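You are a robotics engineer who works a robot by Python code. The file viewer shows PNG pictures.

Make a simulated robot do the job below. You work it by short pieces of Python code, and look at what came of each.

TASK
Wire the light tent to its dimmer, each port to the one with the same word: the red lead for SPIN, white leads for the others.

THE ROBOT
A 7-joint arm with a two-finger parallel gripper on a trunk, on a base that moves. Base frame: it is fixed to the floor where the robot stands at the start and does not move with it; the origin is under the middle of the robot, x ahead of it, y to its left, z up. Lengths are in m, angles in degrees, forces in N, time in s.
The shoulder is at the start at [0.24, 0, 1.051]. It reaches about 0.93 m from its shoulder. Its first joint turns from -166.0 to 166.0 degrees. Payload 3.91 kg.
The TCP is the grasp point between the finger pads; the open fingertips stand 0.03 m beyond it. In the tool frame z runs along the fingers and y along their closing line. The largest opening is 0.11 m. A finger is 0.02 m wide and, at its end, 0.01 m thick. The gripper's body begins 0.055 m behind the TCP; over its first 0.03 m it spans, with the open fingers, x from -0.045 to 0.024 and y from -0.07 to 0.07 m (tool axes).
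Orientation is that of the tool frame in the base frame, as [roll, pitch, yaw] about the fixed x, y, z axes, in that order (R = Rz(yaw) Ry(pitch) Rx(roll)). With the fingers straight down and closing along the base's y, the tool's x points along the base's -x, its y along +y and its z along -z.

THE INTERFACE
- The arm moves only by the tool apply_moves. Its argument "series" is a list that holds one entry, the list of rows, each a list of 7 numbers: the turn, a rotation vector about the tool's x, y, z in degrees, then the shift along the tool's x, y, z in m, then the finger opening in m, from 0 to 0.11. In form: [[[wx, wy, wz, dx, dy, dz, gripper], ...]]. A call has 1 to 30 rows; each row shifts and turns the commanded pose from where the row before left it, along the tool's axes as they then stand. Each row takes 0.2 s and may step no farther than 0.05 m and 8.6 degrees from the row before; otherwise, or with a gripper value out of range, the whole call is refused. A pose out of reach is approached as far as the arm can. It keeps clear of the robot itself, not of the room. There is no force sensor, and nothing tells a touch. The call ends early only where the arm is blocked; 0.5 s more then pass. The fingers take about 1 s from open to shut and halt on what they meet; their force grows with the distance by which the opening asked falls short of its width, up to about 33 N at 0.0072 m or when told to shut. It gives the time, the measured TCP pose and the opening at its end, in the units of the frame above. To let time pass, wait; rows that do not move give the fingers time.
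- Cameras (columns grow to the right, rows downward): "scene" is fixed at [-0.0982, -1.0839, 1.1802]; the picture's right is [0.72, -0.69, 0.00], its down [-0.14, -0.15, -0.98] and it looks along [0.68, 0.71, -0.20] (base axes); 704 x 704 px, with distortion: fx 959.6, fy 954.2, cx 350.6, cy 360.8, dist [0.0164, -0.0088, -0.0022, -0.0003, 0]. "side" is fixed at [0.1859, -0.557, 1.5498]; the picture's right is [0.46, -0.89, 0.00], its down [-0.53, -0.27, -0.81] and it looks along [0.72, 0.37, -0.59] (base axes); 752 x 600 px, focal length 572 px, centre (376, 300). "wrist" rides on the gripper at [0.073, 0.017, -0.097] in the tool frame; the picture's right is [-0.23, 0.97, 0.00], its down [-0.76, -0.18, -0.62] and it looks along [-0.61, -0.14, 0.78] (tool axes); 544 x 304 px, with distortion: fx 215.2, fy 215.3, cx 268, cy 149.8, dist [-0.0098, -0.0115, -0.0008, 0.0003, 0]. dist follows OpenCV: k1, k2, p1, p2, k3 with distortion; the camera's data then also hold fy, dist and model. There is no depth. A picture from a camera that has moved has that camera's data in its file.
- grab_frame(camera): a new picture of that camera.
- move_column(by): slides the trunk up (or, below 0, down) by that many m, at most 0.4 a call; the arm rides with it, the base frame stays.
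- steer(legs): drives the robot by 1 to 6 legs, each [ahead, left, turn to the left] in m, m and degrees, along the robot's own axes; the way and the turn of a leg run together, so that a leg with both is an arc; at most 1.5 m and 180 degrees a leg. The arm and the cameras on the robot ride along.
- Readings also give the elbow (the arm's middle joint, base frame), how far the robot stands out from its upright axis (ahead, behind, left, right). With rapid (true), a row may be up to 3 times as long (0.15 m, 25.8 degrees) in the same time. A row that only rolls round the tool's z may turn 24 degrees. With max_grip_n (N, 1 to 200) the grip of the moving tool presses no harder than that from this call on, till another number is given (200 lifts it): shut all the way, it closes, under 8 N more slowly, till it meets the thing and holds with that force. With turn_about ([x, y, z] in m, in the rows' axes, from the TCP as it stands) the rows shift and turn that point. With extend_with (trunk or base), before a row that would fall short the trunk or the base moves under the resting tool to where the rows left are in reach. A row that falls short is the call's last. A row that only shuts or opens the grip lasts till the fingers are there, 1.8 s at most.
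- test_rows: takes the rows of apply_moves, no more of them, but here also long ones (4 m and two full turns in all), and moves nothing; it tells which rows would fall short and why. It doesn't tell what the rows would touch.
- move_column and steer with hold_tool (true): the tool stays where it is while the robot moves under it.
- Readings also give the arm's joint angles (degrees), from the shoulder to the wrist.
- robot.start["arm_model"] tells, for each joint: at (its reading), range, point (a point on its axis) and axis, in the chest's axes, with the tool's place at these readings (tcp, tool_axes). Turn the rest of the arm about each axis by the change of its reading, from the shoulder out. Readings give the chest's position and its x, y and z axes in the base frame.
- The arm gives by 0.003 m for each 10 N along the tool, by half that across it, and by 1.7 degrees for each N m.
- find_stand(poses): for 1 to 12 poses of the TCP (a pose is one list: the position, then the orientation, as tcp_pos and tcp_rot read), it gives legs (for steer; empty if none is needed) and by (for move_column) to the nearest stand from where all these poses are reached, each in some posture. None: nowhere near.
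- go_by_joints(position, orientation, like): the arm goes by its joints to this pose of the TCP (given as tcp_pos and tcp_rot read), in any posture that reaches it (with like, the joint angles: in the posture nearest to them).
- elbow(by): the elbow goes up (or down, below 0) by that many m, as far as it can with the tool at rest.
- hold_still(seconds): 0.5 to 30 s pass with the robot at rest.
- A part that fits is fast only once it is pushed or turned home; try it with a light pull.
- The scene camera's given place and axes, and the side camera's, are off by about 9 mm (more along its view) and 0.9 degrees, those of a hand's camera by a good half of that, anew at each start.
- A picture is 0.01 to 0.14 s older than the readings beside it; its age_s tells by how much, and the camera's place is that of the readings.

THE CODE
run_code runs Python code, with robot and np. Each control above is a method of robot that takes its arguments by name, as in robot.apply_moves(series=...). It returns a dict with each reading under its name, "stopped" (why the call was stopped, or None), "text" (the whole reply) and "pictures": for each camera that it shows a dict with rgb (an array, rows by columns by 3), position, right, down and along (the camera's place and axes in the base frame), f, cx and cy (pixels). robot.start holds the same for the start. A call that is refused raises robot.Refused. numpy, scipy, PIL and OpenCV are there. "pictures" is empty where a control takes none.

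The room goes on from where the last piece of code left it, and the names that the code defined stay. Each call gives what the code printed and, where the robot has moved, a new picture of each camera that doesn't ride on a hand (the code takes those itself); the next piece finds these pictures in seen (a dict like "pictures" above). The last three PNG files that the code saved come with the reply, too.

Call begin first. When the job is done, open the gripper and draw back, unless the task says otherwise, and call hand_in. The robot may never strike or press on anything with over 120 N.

Request:
begin()

```text
The code runs in /workdir/runs/start0.
time: 0.0
tcp_pos: [0.481, -0.0453, 1.1932]
tcp_rot: [-180.0, 0.1, -180.0]
grip_width: 0.1102
joint angles: [81.0, 113.7, -39.1, 119.1, -39.8, 115.2, -118.5]
elbow: [0.3126, -0.31, 1.2187]
trunk travel left (down, up): [-0.566, 0.116]
robot x, y, heading: [-0.0001, -0.0013, -0.1]
stands out: [0.531, 0.34, 0.34, 0.382]
chest position: [0.1399, 0.0009, 1.0511]
chest axes: [[1.0, 0.0, 0.0], [0.0, 1.0, 0.0], [0.0, 0.0, 1.0]]
at 0 s; pictures: scene, side
```

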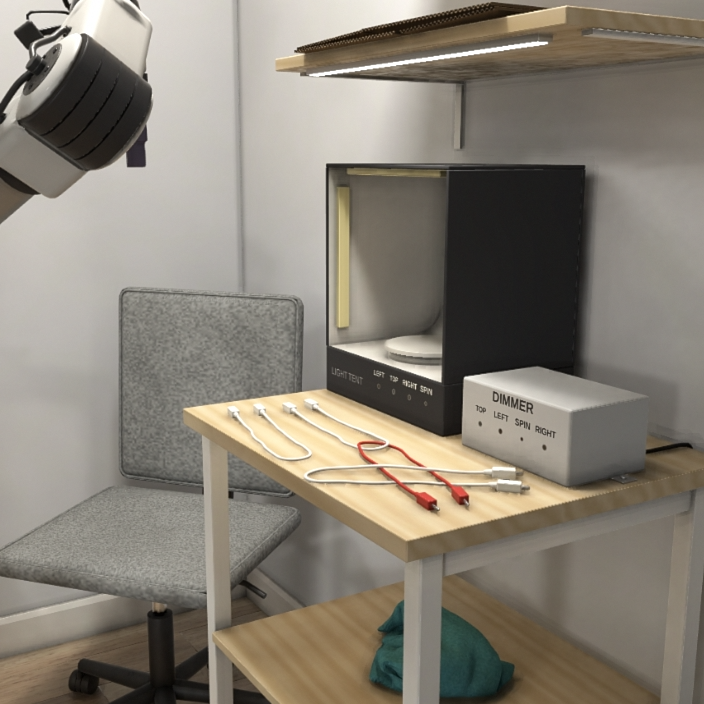

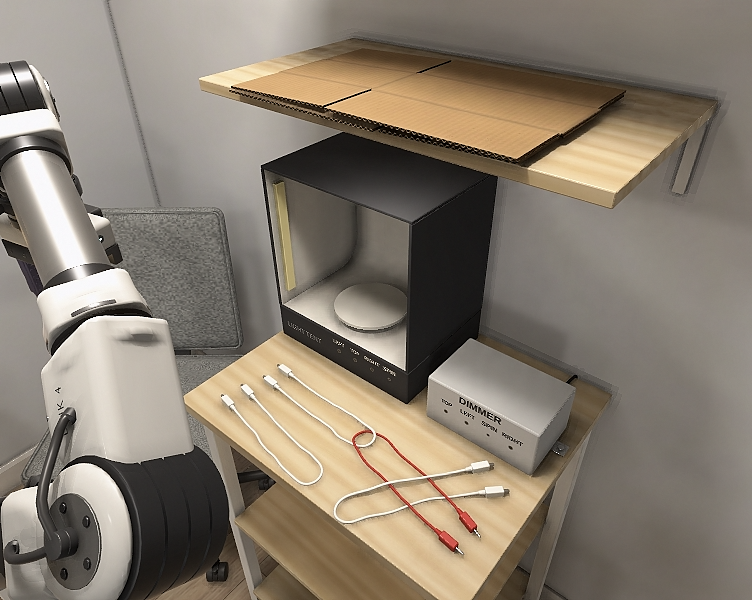

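```python
import numpy as np, cv2
from PIL import Image
print({k:(v if k!='pictures' else list(v)) for k,v in robot.start.items()})
for c in ['scene','side','wrist']:
    r=robot.grab_frame(camera=c)
    p=r['pictures'][c]
    print(c,{k:v for k,v in p.items() if k!='rgb'})
    im=Image.fromarray(p['rgb'])
    if c=='scene': im=im.crop((170,330,704,570)).resize((1602,720),Image.LANCZOS)
    if c=='side': im=im.crop((170,290,630,600)).resize((1380,930),Image.LANCZOS)
    if c=='wrist': im=im.resize((1088,608),Image.LANCZOS)
    im.save(c+'.png')
```

```text
{'stopped': None, 'text': 'time: 0.0\ntcp_pos: [0.481, -0.0453, 1.1932]\ntcp_rot: [-180.0, 0.1, -180.0]\ngrip_width: 0.1102\njoint angles: [81.0, 113.7, -39.1, 119.1, -39.8, 115.2, -118.5]\nelbow: [0.3126, -0.31, 1.2187]\ntrunk travel left (down, up): [-0.566, 0.116]\nrobot x, y, heading: [-0.0001, -0.0013, -0.1]\nstands out: [0.531, 0.34, 0.34, 0.382]\nchest position: [0.1399, 0.0009, 1.0511]\nchest axes: [[1.0, 0.0, 0.0], [0.0, 1.0, 0.0], [0.0, 0.0, 1.0]]', 'time': 0.0, 'tcp_pos': [0.481, -0.0453, 1.1932], 'tcp_rot': [-180.0, 0.1, -180.0], 'grip_width': 0.1102, 'joint angles': [81.0, 113.7, -39.1, 119.1, -39.8, 115.2, -118.5], 'elbow': [0.3126, -0.31, 1.2187], 'trunk travel left (down, up)': [-0.566, 0.116], 'robot x, y, heading': [-0.0001, -0.0013, -0.1], 'stands out': [0.531, 0.34, 0.34, 0.382], 'chest position': [0.1399, 0.0009, 1.0511], 'chest axes': [[1.0, 0.0, 0.0], [0.0, 1.0, 0.0], [0.0, 0.0, 1.0]], 'pictures': ['scene', 'wrist', 'side'], 'arm_model': {'at': [80.97, 113.68, -39.1, 119.14, -39.76, 115.16, -118.51], 'range': [[-164.0, 164.0], [-66.0, 124.0], [-147.0, 147.0], [2.0, 147.0], [-164.0, 164.0], [-115.0, 115.0], [-172.0, 172.0]], 'point': [[0.1, 0.0, 0.1], [0.1, 0.0, 0.0], [0.1155, -0.0977, 0.0434], [0.172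, -0.3112, 0.1697], [0.236, -0.2404, 0.2433], [0.3415, -0.0456, 0.3473], [0.3417, -0.0457, 0.2773]], 'axis': [[0.0, 0.0, -1.0], [-0.9876, -0.157, 0.0], [0.1438, -0.9044, 0.4017], [-0.8062, 0.1283, 0.5775], [0.4313, 0.7958, 0.4252], [-0.8788, 0.4772, -0.0018], [0.0016, -0.0008, -1.0]], 'slides': [False, False, False, False, False, False, False], 'tcp': [0.3419, -0.0458, 0.1423], 'tool_axes': [[-1.0, -0.0001, -0.0016], [-0.0001, 1.0, -0.0008], [0.0016, -0.0008, -1.0]]}}
scene {'position': array([-0.0982, -1.0839,  1.1802]), 'right': array([ 0.7228, -0.6911,  0.    ]), 'down': array([-0.139 , -0.1454, -0.9796]), 'along': array([ 0.677 ,  0.708 , -0.2011]), 'f': 959.6, 'cx': 350.6, 'cy': 360.8, 'fy': 954.2, 'dist': array([ 0.0164, -0.0088, -0.0022, -0.0003,  0.    ]), 'model': 'radial', 'age_s': 0.037}
side {'position': array([ 0.1859, -0.557 ,  1.5498]), 'right': array([ 0.4572, -0.8893,  0.    ]), 'down': array([-0.5268, -0.2709, -0.8057]), 'along': array([ 0.7165,  0.3684, -0.5924]), 'f': 571.9, 'cx': 376.0, 'cy': 300.0, 'age_s': 0.048}
wrist {'position': array([ 0.4089, -0.0282,  1.2902]), 'right': array([2.264e-01, 9.741e-01, 4.000e-04]), 'down': array([ 0.7602, -0.1769,  0.625 ]), 'along': array([ 0.6088, -0.1412, -0.7806]), 'f': 215.2, 'cx': 268.0, 'cy': 149.8, 'fy': 215.3, 'dist': array([-0.0098, -0.0115, -0.0008,  0.0003,  0.    ]), 'model': 'radial', 'age_s': 0.046}
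at 0 s; pictures: scene.png, side.png, wrist.png
```

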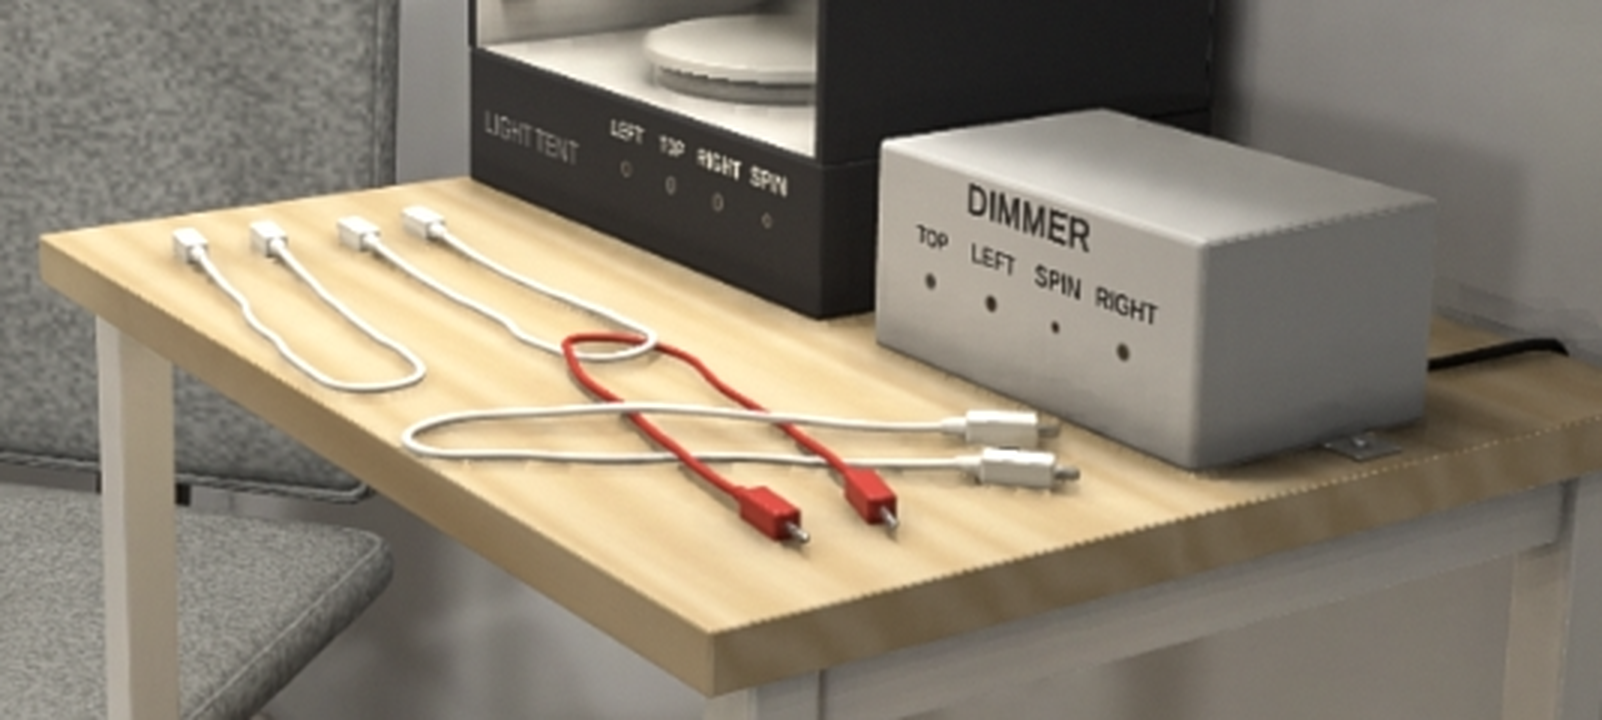

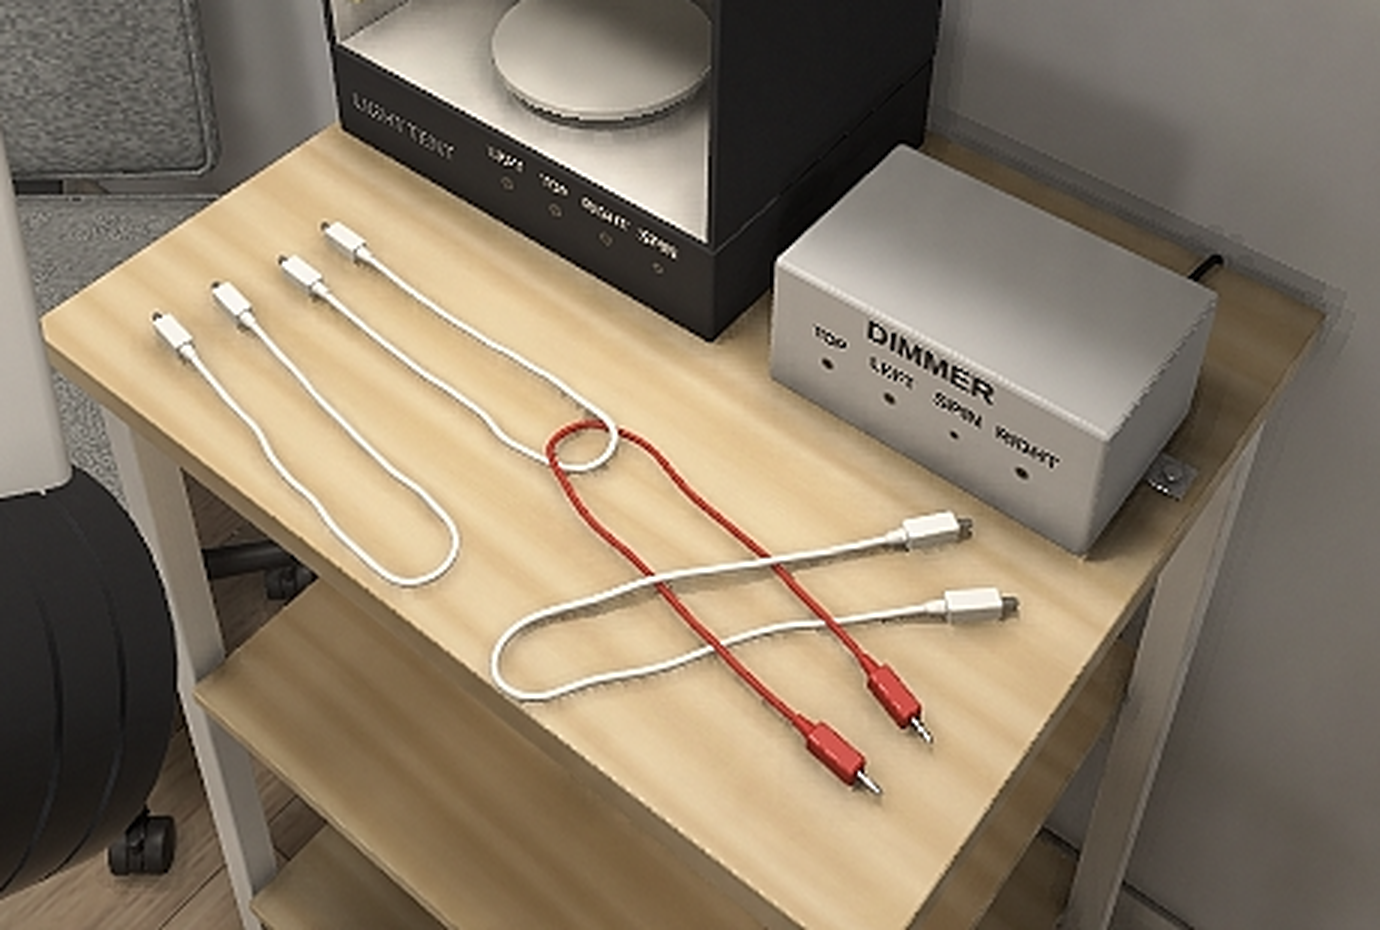

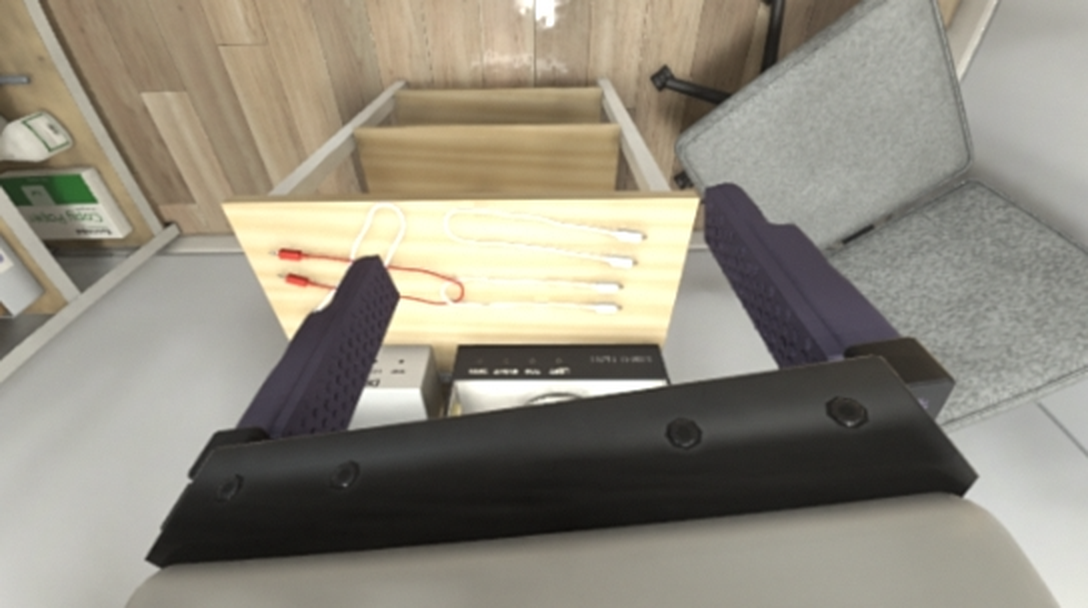

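```python
from scipy.spatial.transform import Rotation as Rot
np.set_printoptions(precision=4,suppress=True)
def Kd(p):
    K=np.array([[p['f'],0,p['cx']],[0,p.get('fy',p['f']),p['cy']],[0,0,1.]])
    return K,np.array(p.get('dist',np.zeros(5)),float)
def Rc(p):
    R=np.array([p['right'],p['down'],p['along']],float).T
    u,s,vt=np.linalg.svd(R); return u@vt
def ray(p,uv):
    K,d=Kd(p)
    x=cv2.undistortPoints(np.array([[uv]],float),K,d)[0,0]
    v=Rc(p)@np.array([x[0],x[1],1.]); return np.array(p['position'],float),v/np.linalg.norm(v)
def proj(p,X):
    K,d=Kd(p); X=np.atleast_2d(X)
    Xc=(X-p['position'])@Rc(p)
    return cv2.projectPoints(Xc,np.zeros(3),np.zeros(3),K,d)[0][:,0]
def tri(obs):
    A=np.zeros((3,3));b=np.zeros(3);rs=[]
    for p,uv in obs:
        o,v=ray(p,uv);M=np.eye(3)-np.outer(v,v);A+=M;b+=M@o;rs.append((M,o))
    X=np.linalg.solve(A,b)
    return X,[round(float(np.linalg.norm(M@(X-o))),4) for M,o in rs]
def onplane(p,uv,ax,val):
    o,v=ray(p,uv); return o+v*(val-o[ax])/v[ax]
P0={c:robot.grab_frame(camera=c)['pictures'][c] for c in ['scene','side','wrist']}
sc=lambda u,v:((u+.5)/3-.5+170,(v+.5)/3-.5+330)
sd=lambda u,v:((u+.5)/3-.5+170,(v+.5)/3-.5+290)
pts={'tL':((627,168),(507,183)),'tT':((671,185),(555,210)),'tR':((717,202),(605,239)),'tS':((767,220),(657,268)),
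'dT':((931,281),(827,364)),'dL':((991,303),(890,398)),'dS':((1055,327),(954,435)),'dR':((1123,352),(1021,473)),
'tabFL':((42,238),(42,318)),'tentBR':((820,317),(712,341)),'tentBL':((471,177),(342,128)),'dimBR':((1195,468),(1083,556)),'dimBL':((877,343),(772,378)),'dimTR':((1203,246),(1107,438)),'dimTL':((882,142),(778,258)),
'w1a':((190,243),(172,332)),'w1b':((268,236),(232,300)),'w2a':((358,231),(300,273)),'w2b':((423,220),(345,241)),
'w3a':((1000,425),(930,529)),'w3b':((1015,466),(973,604)),'ra':((768,512),(835,753)),'rb':((870,495),(893,695))}
for k,(a,b) in pts.items():
    print(k,*tri([(P0['scene'],sc(*a)),(P0['side'],sd(*b))]))
for k,a,b in [('shelfL',(276,60),(199,79)),('shelfR',(566,7),(615,193)),('tentTR',(447,169),(412,223)),('tentTL',(327,164),(261,166))]:
    print(k,*tri([(P0['scene'],a),(P0['side'],b)]))
```

```text
tL [ 0.8472 -0.1463  0.869 ] [0.0048, 0.0048]
tT [ 0.8398 -0.1829  0.8683] [0.0045, 0.0045]
tR [ 0.8311 -0.2204  0.8682] [0.0042, 0.0042]
tS [ 0.8239 -0.2573  0.8677] [0.0042, 0.0042]
dT [ 0.8007 -0.369   0.8664] [0.0035, 0.0035]
dL [ 0.7927 -0.4066  0.8665] [0.0027, 0.0027]
dS [ 0.7845 -0.444   0.8661] [0.0026, 0.0026]
dR [ 0.7766 -0.4813  0.8657] [0.0024, 0.0024]
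tabFL [0.6559 0.0563 0.8321] [0.0017, 0.0017]
tentBR [ 0.8177 -0.2951  0.8323] [0.0036, 0.0036]
tentBL [ 0.8772 -0.0029  0.8354] [0.005, 0.005]
dimBR [ 0.7697 -0.5198  0.8311] [0.0022, 0.0022]
dimBL [ 0.808  -0.3358  0.8314] [0.0031, 0.0031]
dimTR [ 0.773  -0.5167  0.9146] [0.002, 0.002]
dimTL [ 0.8126 -0.3322  0.9173] [0.003, 0.003]
w1a [ 0.6792 -0.0248  0.84  ] [0.0053, 0.0053]
w1b [ 0.7149 -0.0389  0.8396] [0.0049, 0.0049]
w2a [ 0.7515 -0.0607  0.8394] [0.0053, 0.0053]
w2b [ 0.7853 -0.0693  0.8404] [0.0052, 0.0052]
w3a [ 0.7472 -0.4473  0.8355] [0.0025, 0.0025]
w3b [ 0.7145 -0.4799  0.8352] [0.002, 0.002]
ra [ 0.6127 -0.4494  0.8348] [0.0031, 0.0031]
rb [ 0.6518 -0.4627  0.8348] [0.003, 0.003]
shelfL [0.8187 0.0412 1.3257] [0.0076, 0.0076]
shelfR [ 0.7052 -0.5339  1.3235] [0.0021, 0.0021]
tentTR [ 0.8258 -0.2864  1.1731] [0.0032, 0.0032]
tentTL [0.8836 0.0038 1.1785] [0.0073, 0.0073]
at 0 s; pictures: none, as the robot has not moved
```

```python
import pickle,time
A=np.radians(-11.7)
U=np.array([np.cos(A),np.sin(A),0]);V=np.array([-np.sin(A),np.cos(A),0]);Z=np.array([0,0,1.])
W=np.array([U,V,Z]).T
def b2w(X): return np.asarray(X)@W
def w2b(X): return np.asarray(X)@W.T
def ori(yaw,tilt,roll=0):
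    # yaw: heading of the plug axis relative to U ; tilt: fingers lean toward heading
    R0=np.array([[-1,0,0],[0,1,0],[0,0,-1.]])
    return W@Rot.from_euler('z',yaw,degrees=True).as_matrix()@Rot.from_euler('x',roll,degrees=True).as_matrix()@Rot.from_euler('y',-tilt,degrees=True).as_matrix()@R0
def pose(r): return np.array(r['tcp_pos']),Rot.from_euler('xyz',r['tcp_rot'],degrees=True).as_matrix()
S={'r':robot.start,'g':0.11}
S['p'],S['R']=pose(robot.start)
def mkrows(p0,R0,p1,R1,g,step=0.03,ang=6):
    rv=Rot.from_matrix(R0.T@R1).as_rotvec()
    n=max(1,int(np.ceil(np.linalg.norm(p1-p0)/step)),int(np.ceil(np.degrees(np.linalg.norm(rv))/ang)))
    rows=[]
    for i in range(n):
        Ri=R0@Rot.from_rotvec(rv*i/n).as_matrix()
        rows.append([*np.degrees(rv/n),*(Ri.T@(p1-p0)/n),g])
    return [[float(x) for x in r] for r in rows]
def status():
    r=S['r'];p,R=pose(r)
    print('t',r['time'],'tcp w',b2w(p),'err mm',1000*b2w(p-S['p']).round(4),'rot err',b2w(np.degrees(Rot.from_matrix(R@S['R'].T).as_rotvec())).round(2),'g',r['grip_width'],'q',r['joint angles'],'elb',b2w(r['elbow']).round(2),'stop',r['stopped'])
def move(pw=None,R=None,g=None,step=0.03,ang=6,quiet=False,**kw):
    p1=S['p'] if pw is None else w2b(pw); R1=S['R'] if R is None else R
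    if g is not None: S['g']=g
    rows=mkrows(S['p'],S['R'],p1,R1,S['g'],step,ang)
    for i in range(0,len(rows),30):
        r=robot.apply_moves(series=[rows[i:i+30]],**kw);S['r']=r
        if r['stopped']:
            print('STOPPED',r['text']);S['p'],S['R']=pose(r);return False
    S['p'],S['R']=p1,R1
    if not quiet: status()
    return True
def test(*ps):
    p,R=S['p'],S['R'];rows=[]
    for pw,R1 in ps:
        rows+=mkrows(p,R,w2b(pw),R1,S['g'],0.3,45);p,R=w2b(pw),R1
    print(robot.test_rows(series=[rows])['text'])
print(ori(0,35))
test(([0.66,-0.05,1.05],ori(0,20)),([0.76,-0.05,0.95],ori(0,30)),([0.78,-0.3,0.92],ori(0,35)))
```

```text
[[-0.8021  0.2028  0.5617]
 [ 0.1661  0.9792 -0.1163]
 [-0.5736  0.     -0.8192]]
every row is in reach
at 0 s; pictures: scene, side
```

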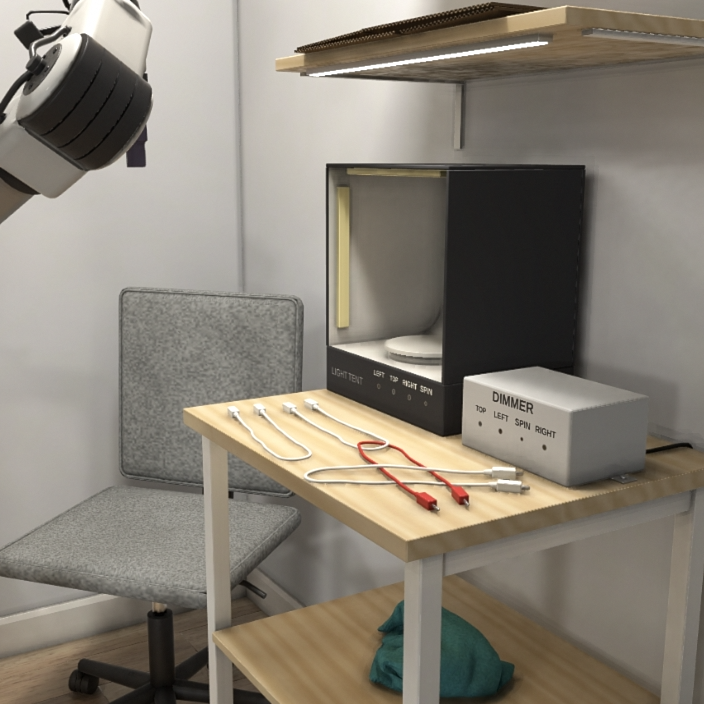

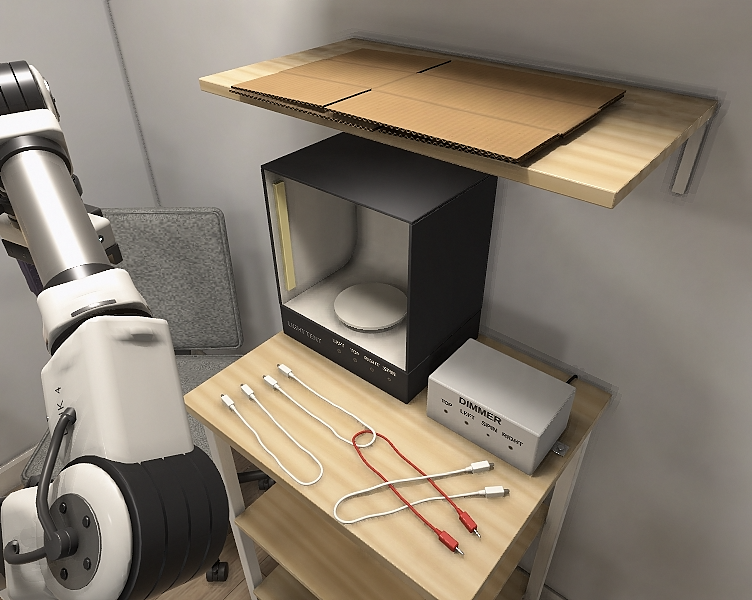

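```python
SH={}
def snap(name,cam='wrist',save=True,k=3):
    r=robot.grab_frame(camera=cam);p=dict(r['pictures'][cam])
    if 'tcp_pos' in r: p['tcp'],p['R']=pose(r)
    else: p['tcp'],p['R']=pose(S['r'])
    p['g']=S['r']['grip_width'];p['cp'],p['cR']=S['p'].copy(),S['R'].copy()
    SH[name]=p
    if save:
        im=Image.fromarray(p['rgb']);im.resize((im.width*k,im.height*k),Image.BICUBIC).save(name+'.png')
    return p
move([0.62,-0.02,1.08],ori(0,20))
move([0.72,-0.08,1.0],ori(0,20))
snap('a1')
print(S['r']['text'])
```

```text
t 1.9 tcp w [ 0.6192 -0.0202  1.0797] err mm [-0.8 -0.2 -0.3] rot err [0.09 0.2  0.03] g 0.1102 q [90.6, 104.0, -58.2, 125.7, -75.1, 94.2, -127.5] elb [ 0.33 -0.29  1.16] stop None
t 3.3 tcp w [ 0.7203 -0.0816  0.9981] err mm [ 0.3 -1.6 -1.9] rot err [0.09 0.3  0.13] g 0.1102 q [85.9, 97.2, -73.5, 112.6, -89.4, 87.2, -140.2] elb [ 0.37 -0.28  1.11] stop None
time: 3.3
tcp_pos: [0.6888, -0.226, 0.9981]
tcp_rot: [179.9, 19.7, 168.4]
grip_width: 0.1102
joint angles: [85.9, 97.2, -73.5, 112.6, -89.4, 87.2, -140.2]
elbow: [0.3011, -0.3534, 1.1087]
joints allow a turn about the tool's z of: [310.0, -30.0]
trunk travel left (down, up): [-0.566, 0.116]
robot x, y, heading: [-0.0001, -0.0013, -0.1]
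stands out: [0.721, 0.34, 0.34, 0.42]
chest position: [0.1394, -0.0006, 1.0512]
chest axes: [[1.0, 0.0, 0.0001], [0.0, 1.0, -0.0001], [-0.0001, 0.0001, 1.0]]
at 3 s; pictures: scene, side, a1.png
```

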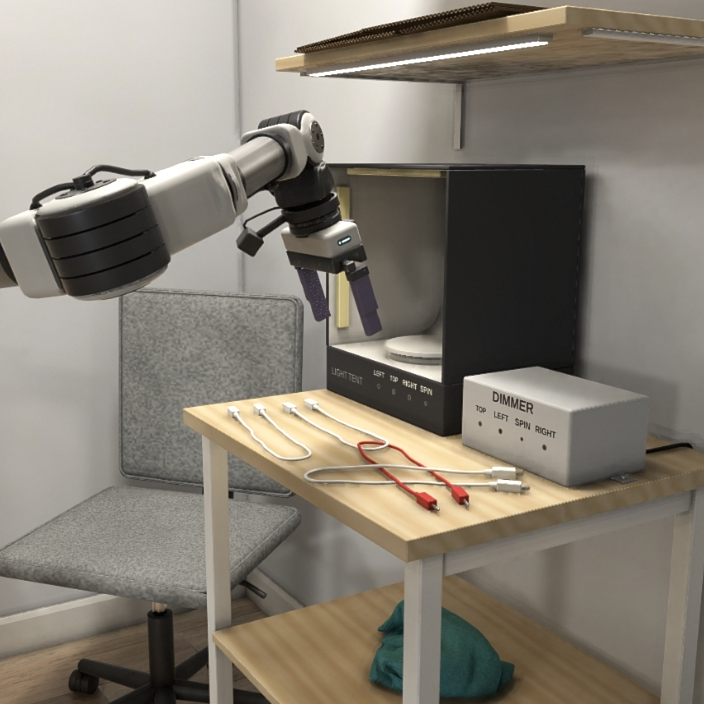

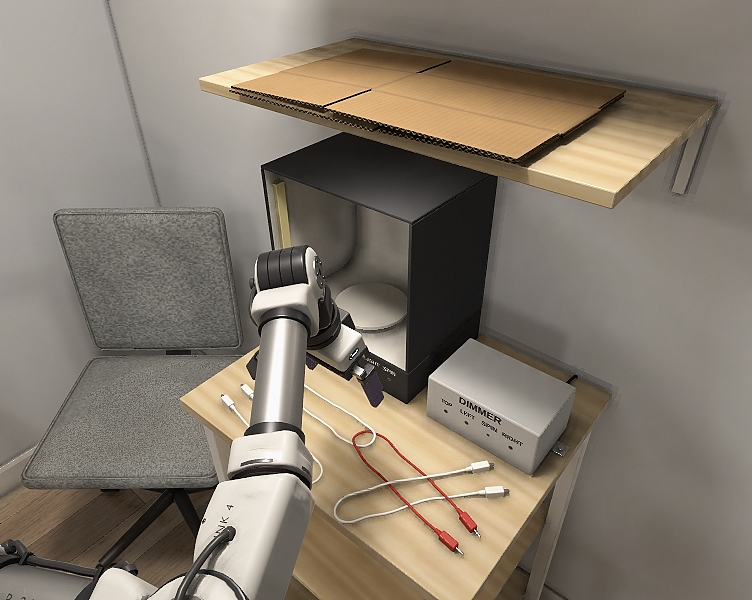

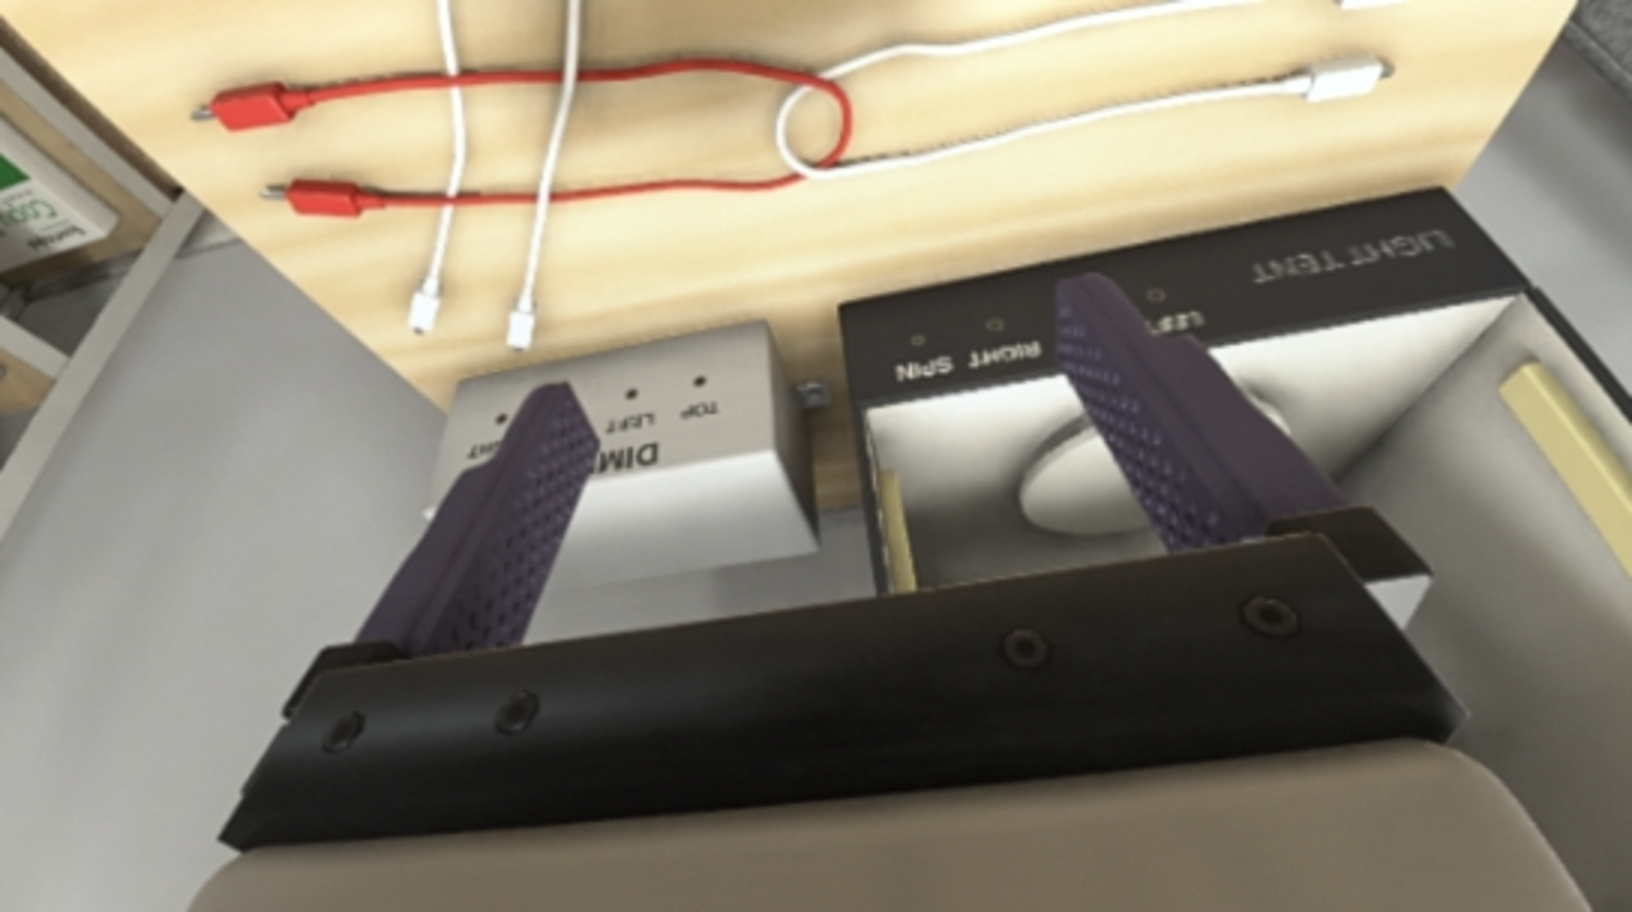

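```python
from scipy.optimize import least_squares
AM=robot.start['arm_model'];q0=np.array(AM['at']);RG=np.array(AM['range'])
def fk(q,chest=None):
    if chest is None: chest=np.array(S['r']['chest position'])
    R=np.eye(3);t=np.zeros(3);ps=[]
    for i in range(7):
        a=np.array(AM['axis'][i]);a=a/np.linalg.norm(a);c=np.array(AM['point'][i])
        ps.append(R@c+t+chest)
        Ri=Rot.from_rotvec(a*np.radians(q[i]-q0[i])).as_matrix()
        t=t+R@(c-Ri@c);R=R@Ri
    return R@np.array(AM['tcp'])+t+chest,R@np.array(AM['tool_axes']).T,np.array(ps)
def ik(pw,R,qi,w=0.0002,chest=None):
    p=w2b(pw);qi=np.array(qi,float)
    def f(q):
        a,b,_=fk(q,chest)
        return np.r_[(a-p)*10,Rot.from_matrix(b@R.T).as_rotvec()*2,(q-qi)*w*0.1]
    s=least_squares(f,np.clip(qi,RG[:,0]+1,RG[:,1]-1),bounds=(RG[:,0],RG[:,1]))
    return s.x,np.linalg.norm(s.fun[:6])
print(fk(S['r']['joint angles'])[0],S['r']['tcp_pos'])
q=np.array(S['r']['joint angles']);qf=q.copy();qf[4]+=180;qf[5]*=-1;qf[6]+=180
print(fk(qf)[0])
for nm,pw,R in [('w1a',[0.67,0.10,0.86],ori(90,35)),('w2b',[0.78,0.08,0.86],ori(90,35)),('tL',[0.82,0.03,0.89],ori(0,35)),('dR',[0.82,-0.31,0.89],ori(0,35)),('ra',[0.69,-0.3,0.86],ori(-90,35)),('w3',[0.8,-0.3,0.86],ori(-35,35))]:
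    for qi in (q,qf):
        s,e=ik(pw,R,qi);print(nm,s.round(0),round(e,3),b2w(fk(s)[2][3]).round(2))
```

```text
[ 0.6884 -0.2263  0.9973] [0.6888, -0.226, 0.9981]
[ 0.6884 -0.2262  0.9974]
w1a [  70.  124. -123.  132. -113.    3. -172.] 0.832 [ 0.42 -0.2   1.24]
w1a [ 77.  70. -80. 116.  99. -81. -42.] 0.0 [ 0.41 -0.25  0.93]
w2b [  44.  124. -147.   88. -164.  -52. -112.] 0.227 [ 0.51 -0.11  1.23]
w2b [ 64.  72. -75.  92. 100. -84. -54.] 0.0 [ 0.47 -0.21  0.95]
tL [  69.   86.  -86.  111. -121.   74. -124.] 0.0 [ 0.46 -0.24  1.03]
tL [ 69.  86. -86. 111.  59. -74.  56.] 0.0 [ 0.46 -0.24  1.03]
dR [  90.   95.  -94.   84.  -90.   51. -172.] 0.063 [ 0.34 -0.3   1.08]
dR [ 90.  83. -81.  82.  80. -63.   3.] 0.0 [ 0.34 -0.29  1.01]
ra [  89.   88.  -91.  101. -125.  103.  -70.] 0.0 [ 0.35 -0.3   1.04]
ra [  89.   88.  -91.  101.   55. -103.  110.] 0.0 [ 0.35 -0.3   1.04]
w3 [  89.   85.  -89.   93. -123.   70. -125.] 0.0 [ 0.35 -0.29  1.02]
w3 [ 89.  85. -89.  93.  57. -70.  55.] 0.0 [ 0.35 -0.29  1.02]
at 3 s; pictures: none, as the robot has not moved
```

```python
def goq(q):
    p,R,_=fk(q)
    r=robot.go_by_joints(position=[float(x) for x in p],orientation=[float(x) for x in Rot.from_matrix(R).as_euler('xyz',degrees=True)],like=[float(x) for x in q])
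    S['r']=r;S['p'],S['R']=p,R;status()
move([0.58,0.0,1.1],ori(0,30))
qa=np.array([92,105,-55,132,-75,25,-127.]);qb=np.array([92,105,-55,132,105,-25,53.])
print(b2w(fk(qa)[0]),b2w(fk(qa)[2]))
goq(qa)
goq(qb)
```

```text
t 5.1 tcp w [ 0.5783 -0.0004  1.1004] err mm [-1.7 -0.4  0.4] rot err [-0.17 -0.1  -0.2 ] g 0.1102 q [95.5, 103.7, -49.2, 136.2, -76.5, 91.2, -120.5] elb [ 0.3  -0.29  1.16] stop None
[0.6372 0.1621 1.2351] [[ 0.2345  0.0478  1.1512]
 [ 0.2345  0.0478  1.0512]
 [ 0.252  -0.055   1.0792]
 [ 0.3207 -0.2848  1.164 ]
 [ 0.3979 -0.2053  1.2113]
 [ 0.5135  0.0023  1.2696]
 [ 0.5558  0.0569  1.2579]]
t 7.3 tcp w [0.6379 0.1614 1.2363] err mm [ 0.7 -0.7  1.2] rot err [0.06 0.17 0.1 ] g 0.1102 q [94.4, 108.2, -55.9, 131.8, -69.5, 21.4, -130.8] elb [ 0.31 -0.28  1.18] stop None
t 11.8 tcp w [0.6389 0.1637 1.2328] err mm [ 0.4  0.2 -1.1] rot err [ 0.06  0.17 -0.2 ] g 0.1102 q [92.5, 106.0, -55.4, 131.9, 105.7, -24.0, 52.8] elb [ 0.32 -0.29  1.17] stop None
at 12 s; pictures: scene, side
```

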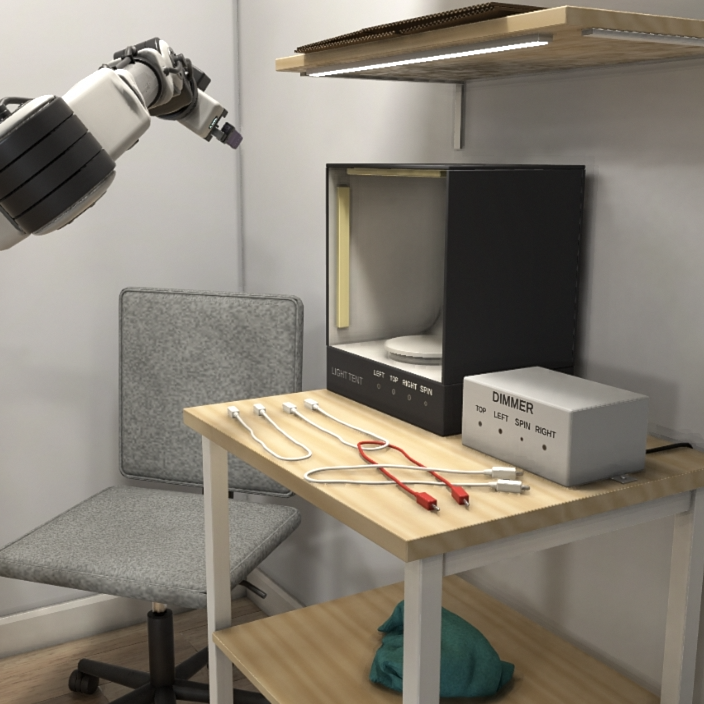

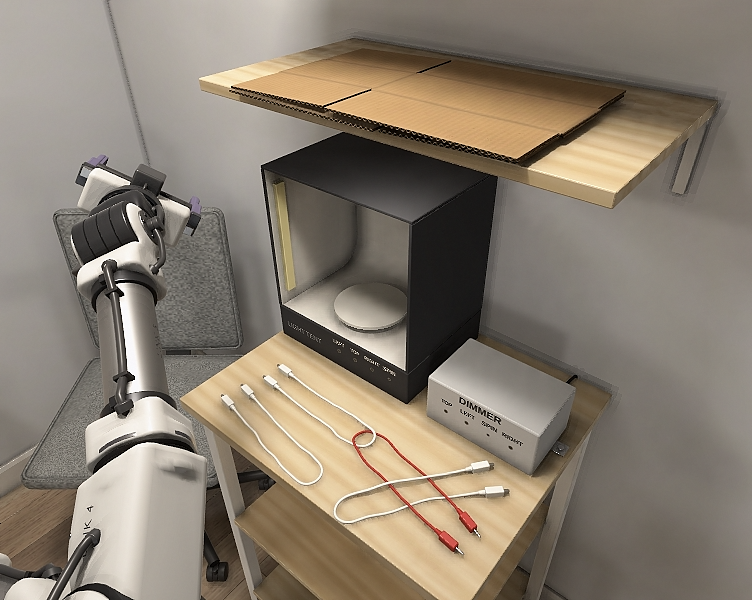

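```python
goq(np.array([92,104,-57,127,104,-90,53.]))
def settle(t=0.5):
    S['r']=robot.hold_still(seconds=t)
move([0.70,-0.03,1.0],ori(0,30))
move([0.78,-0.03,0.93],ori(0,35));settle();status();snap('c1')
move([0.78,-0.14,0.93],ori(0,35));settle();status();snap('c2')
move([0.78,-0.26,0.93],ori(0,35));settle();status();snap('c3')
```

```text
t 14.0 tcp w [ 0.6231 -0.0144  1.0848] err mm [-0.5 -1.1 -0.8] rot err [ 0.13 -0.29 -0.03] g 0.1102 q [90.7, 101.9, -56.3, 127.2, 102.6, -92.0, 53.7] elb [ 0.33 -0.29  1.14] stop None
t 15.3 tcp w [ 0.7004 -0.0282  1.001 ] err mm [0.4 1.8 1. ] rot err [0.  0.  0.1] g 0.1102 q [86.8, 95.3, -71.4, 125.6, 81.7, -83.2, 51.9] elb [ 0.36 -0.29  1.09] stop None
t 16.6 tcp w [ 0.7775 -0.0314  0.9299] err mm [-2.5 -1.4 -0.1] rot err [ 0.08 -0.1   0.06] g 0.1102 q [80.7, 88.6, -83.2, 117.2, 65.4, -73.4, 50.6] elb [ 0.4  -0.28  1.05] stop None
t 17.1 tcp w [ 0.7773 -0.0315  0.93  ] err mm [-2.7 -1.5  0. ] rot err [ 0.08 -0.1   0.06] g 0.1102 q [80.7, 88.7, -83.2, 117.2, 65.4, -73.4, 50.6] elb [ 0.4  -0.28  1.05] stop None
t 18.4 tcp w [ 0.7797 -0.1413  0.931 ] err mm [-0.3 -1.3  1. ] rot err [ 0.08 -0.1   0.06] g 0.1102 q [90.4, 86.7, -81.4, 110.5, 71.2, -69.3, 33.5] elb [ 0.34 -0.3   1.04] stop None
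t 18.9 tcp w [ 0.7801 -0.1415  0.9308] err mm [ 0.1 -1.5  0.8] rot err [ 0.  -0.1  0. ] g 0.1102 q [90.3, 86.7, -81.4, 110.4, 71.2, -69.3, 33.5] elb [ 0.34 -0.3   1.04] stop None
t 20.4 tcp w [ 0.7794 -0.2608  0.9301] err mm [-0.6 -0.8  0.1] rot err [ 0.08 -0.1   0.06] g 0.1102 q [95.6, 84.7, -79.7, 97.4, 78.2, -66.6, 13.5] elb [ 0.31 -0.3   1.03] stop None
t 20.9 tcp w [ 0.7793 -0.2606  0.9302] err mm [-0.7 -0.6  0.2] rot err [ 0.  -0.1  0. ] g 0.1102 q [95.5, 84.7, -79.7, 97.4, 78.2, -66.6, 13.6] elb [ 0.31 -0.3   1.03] stop None
at 21 s; pictures: scene, side, c1.png, c2.png, c3.png
```

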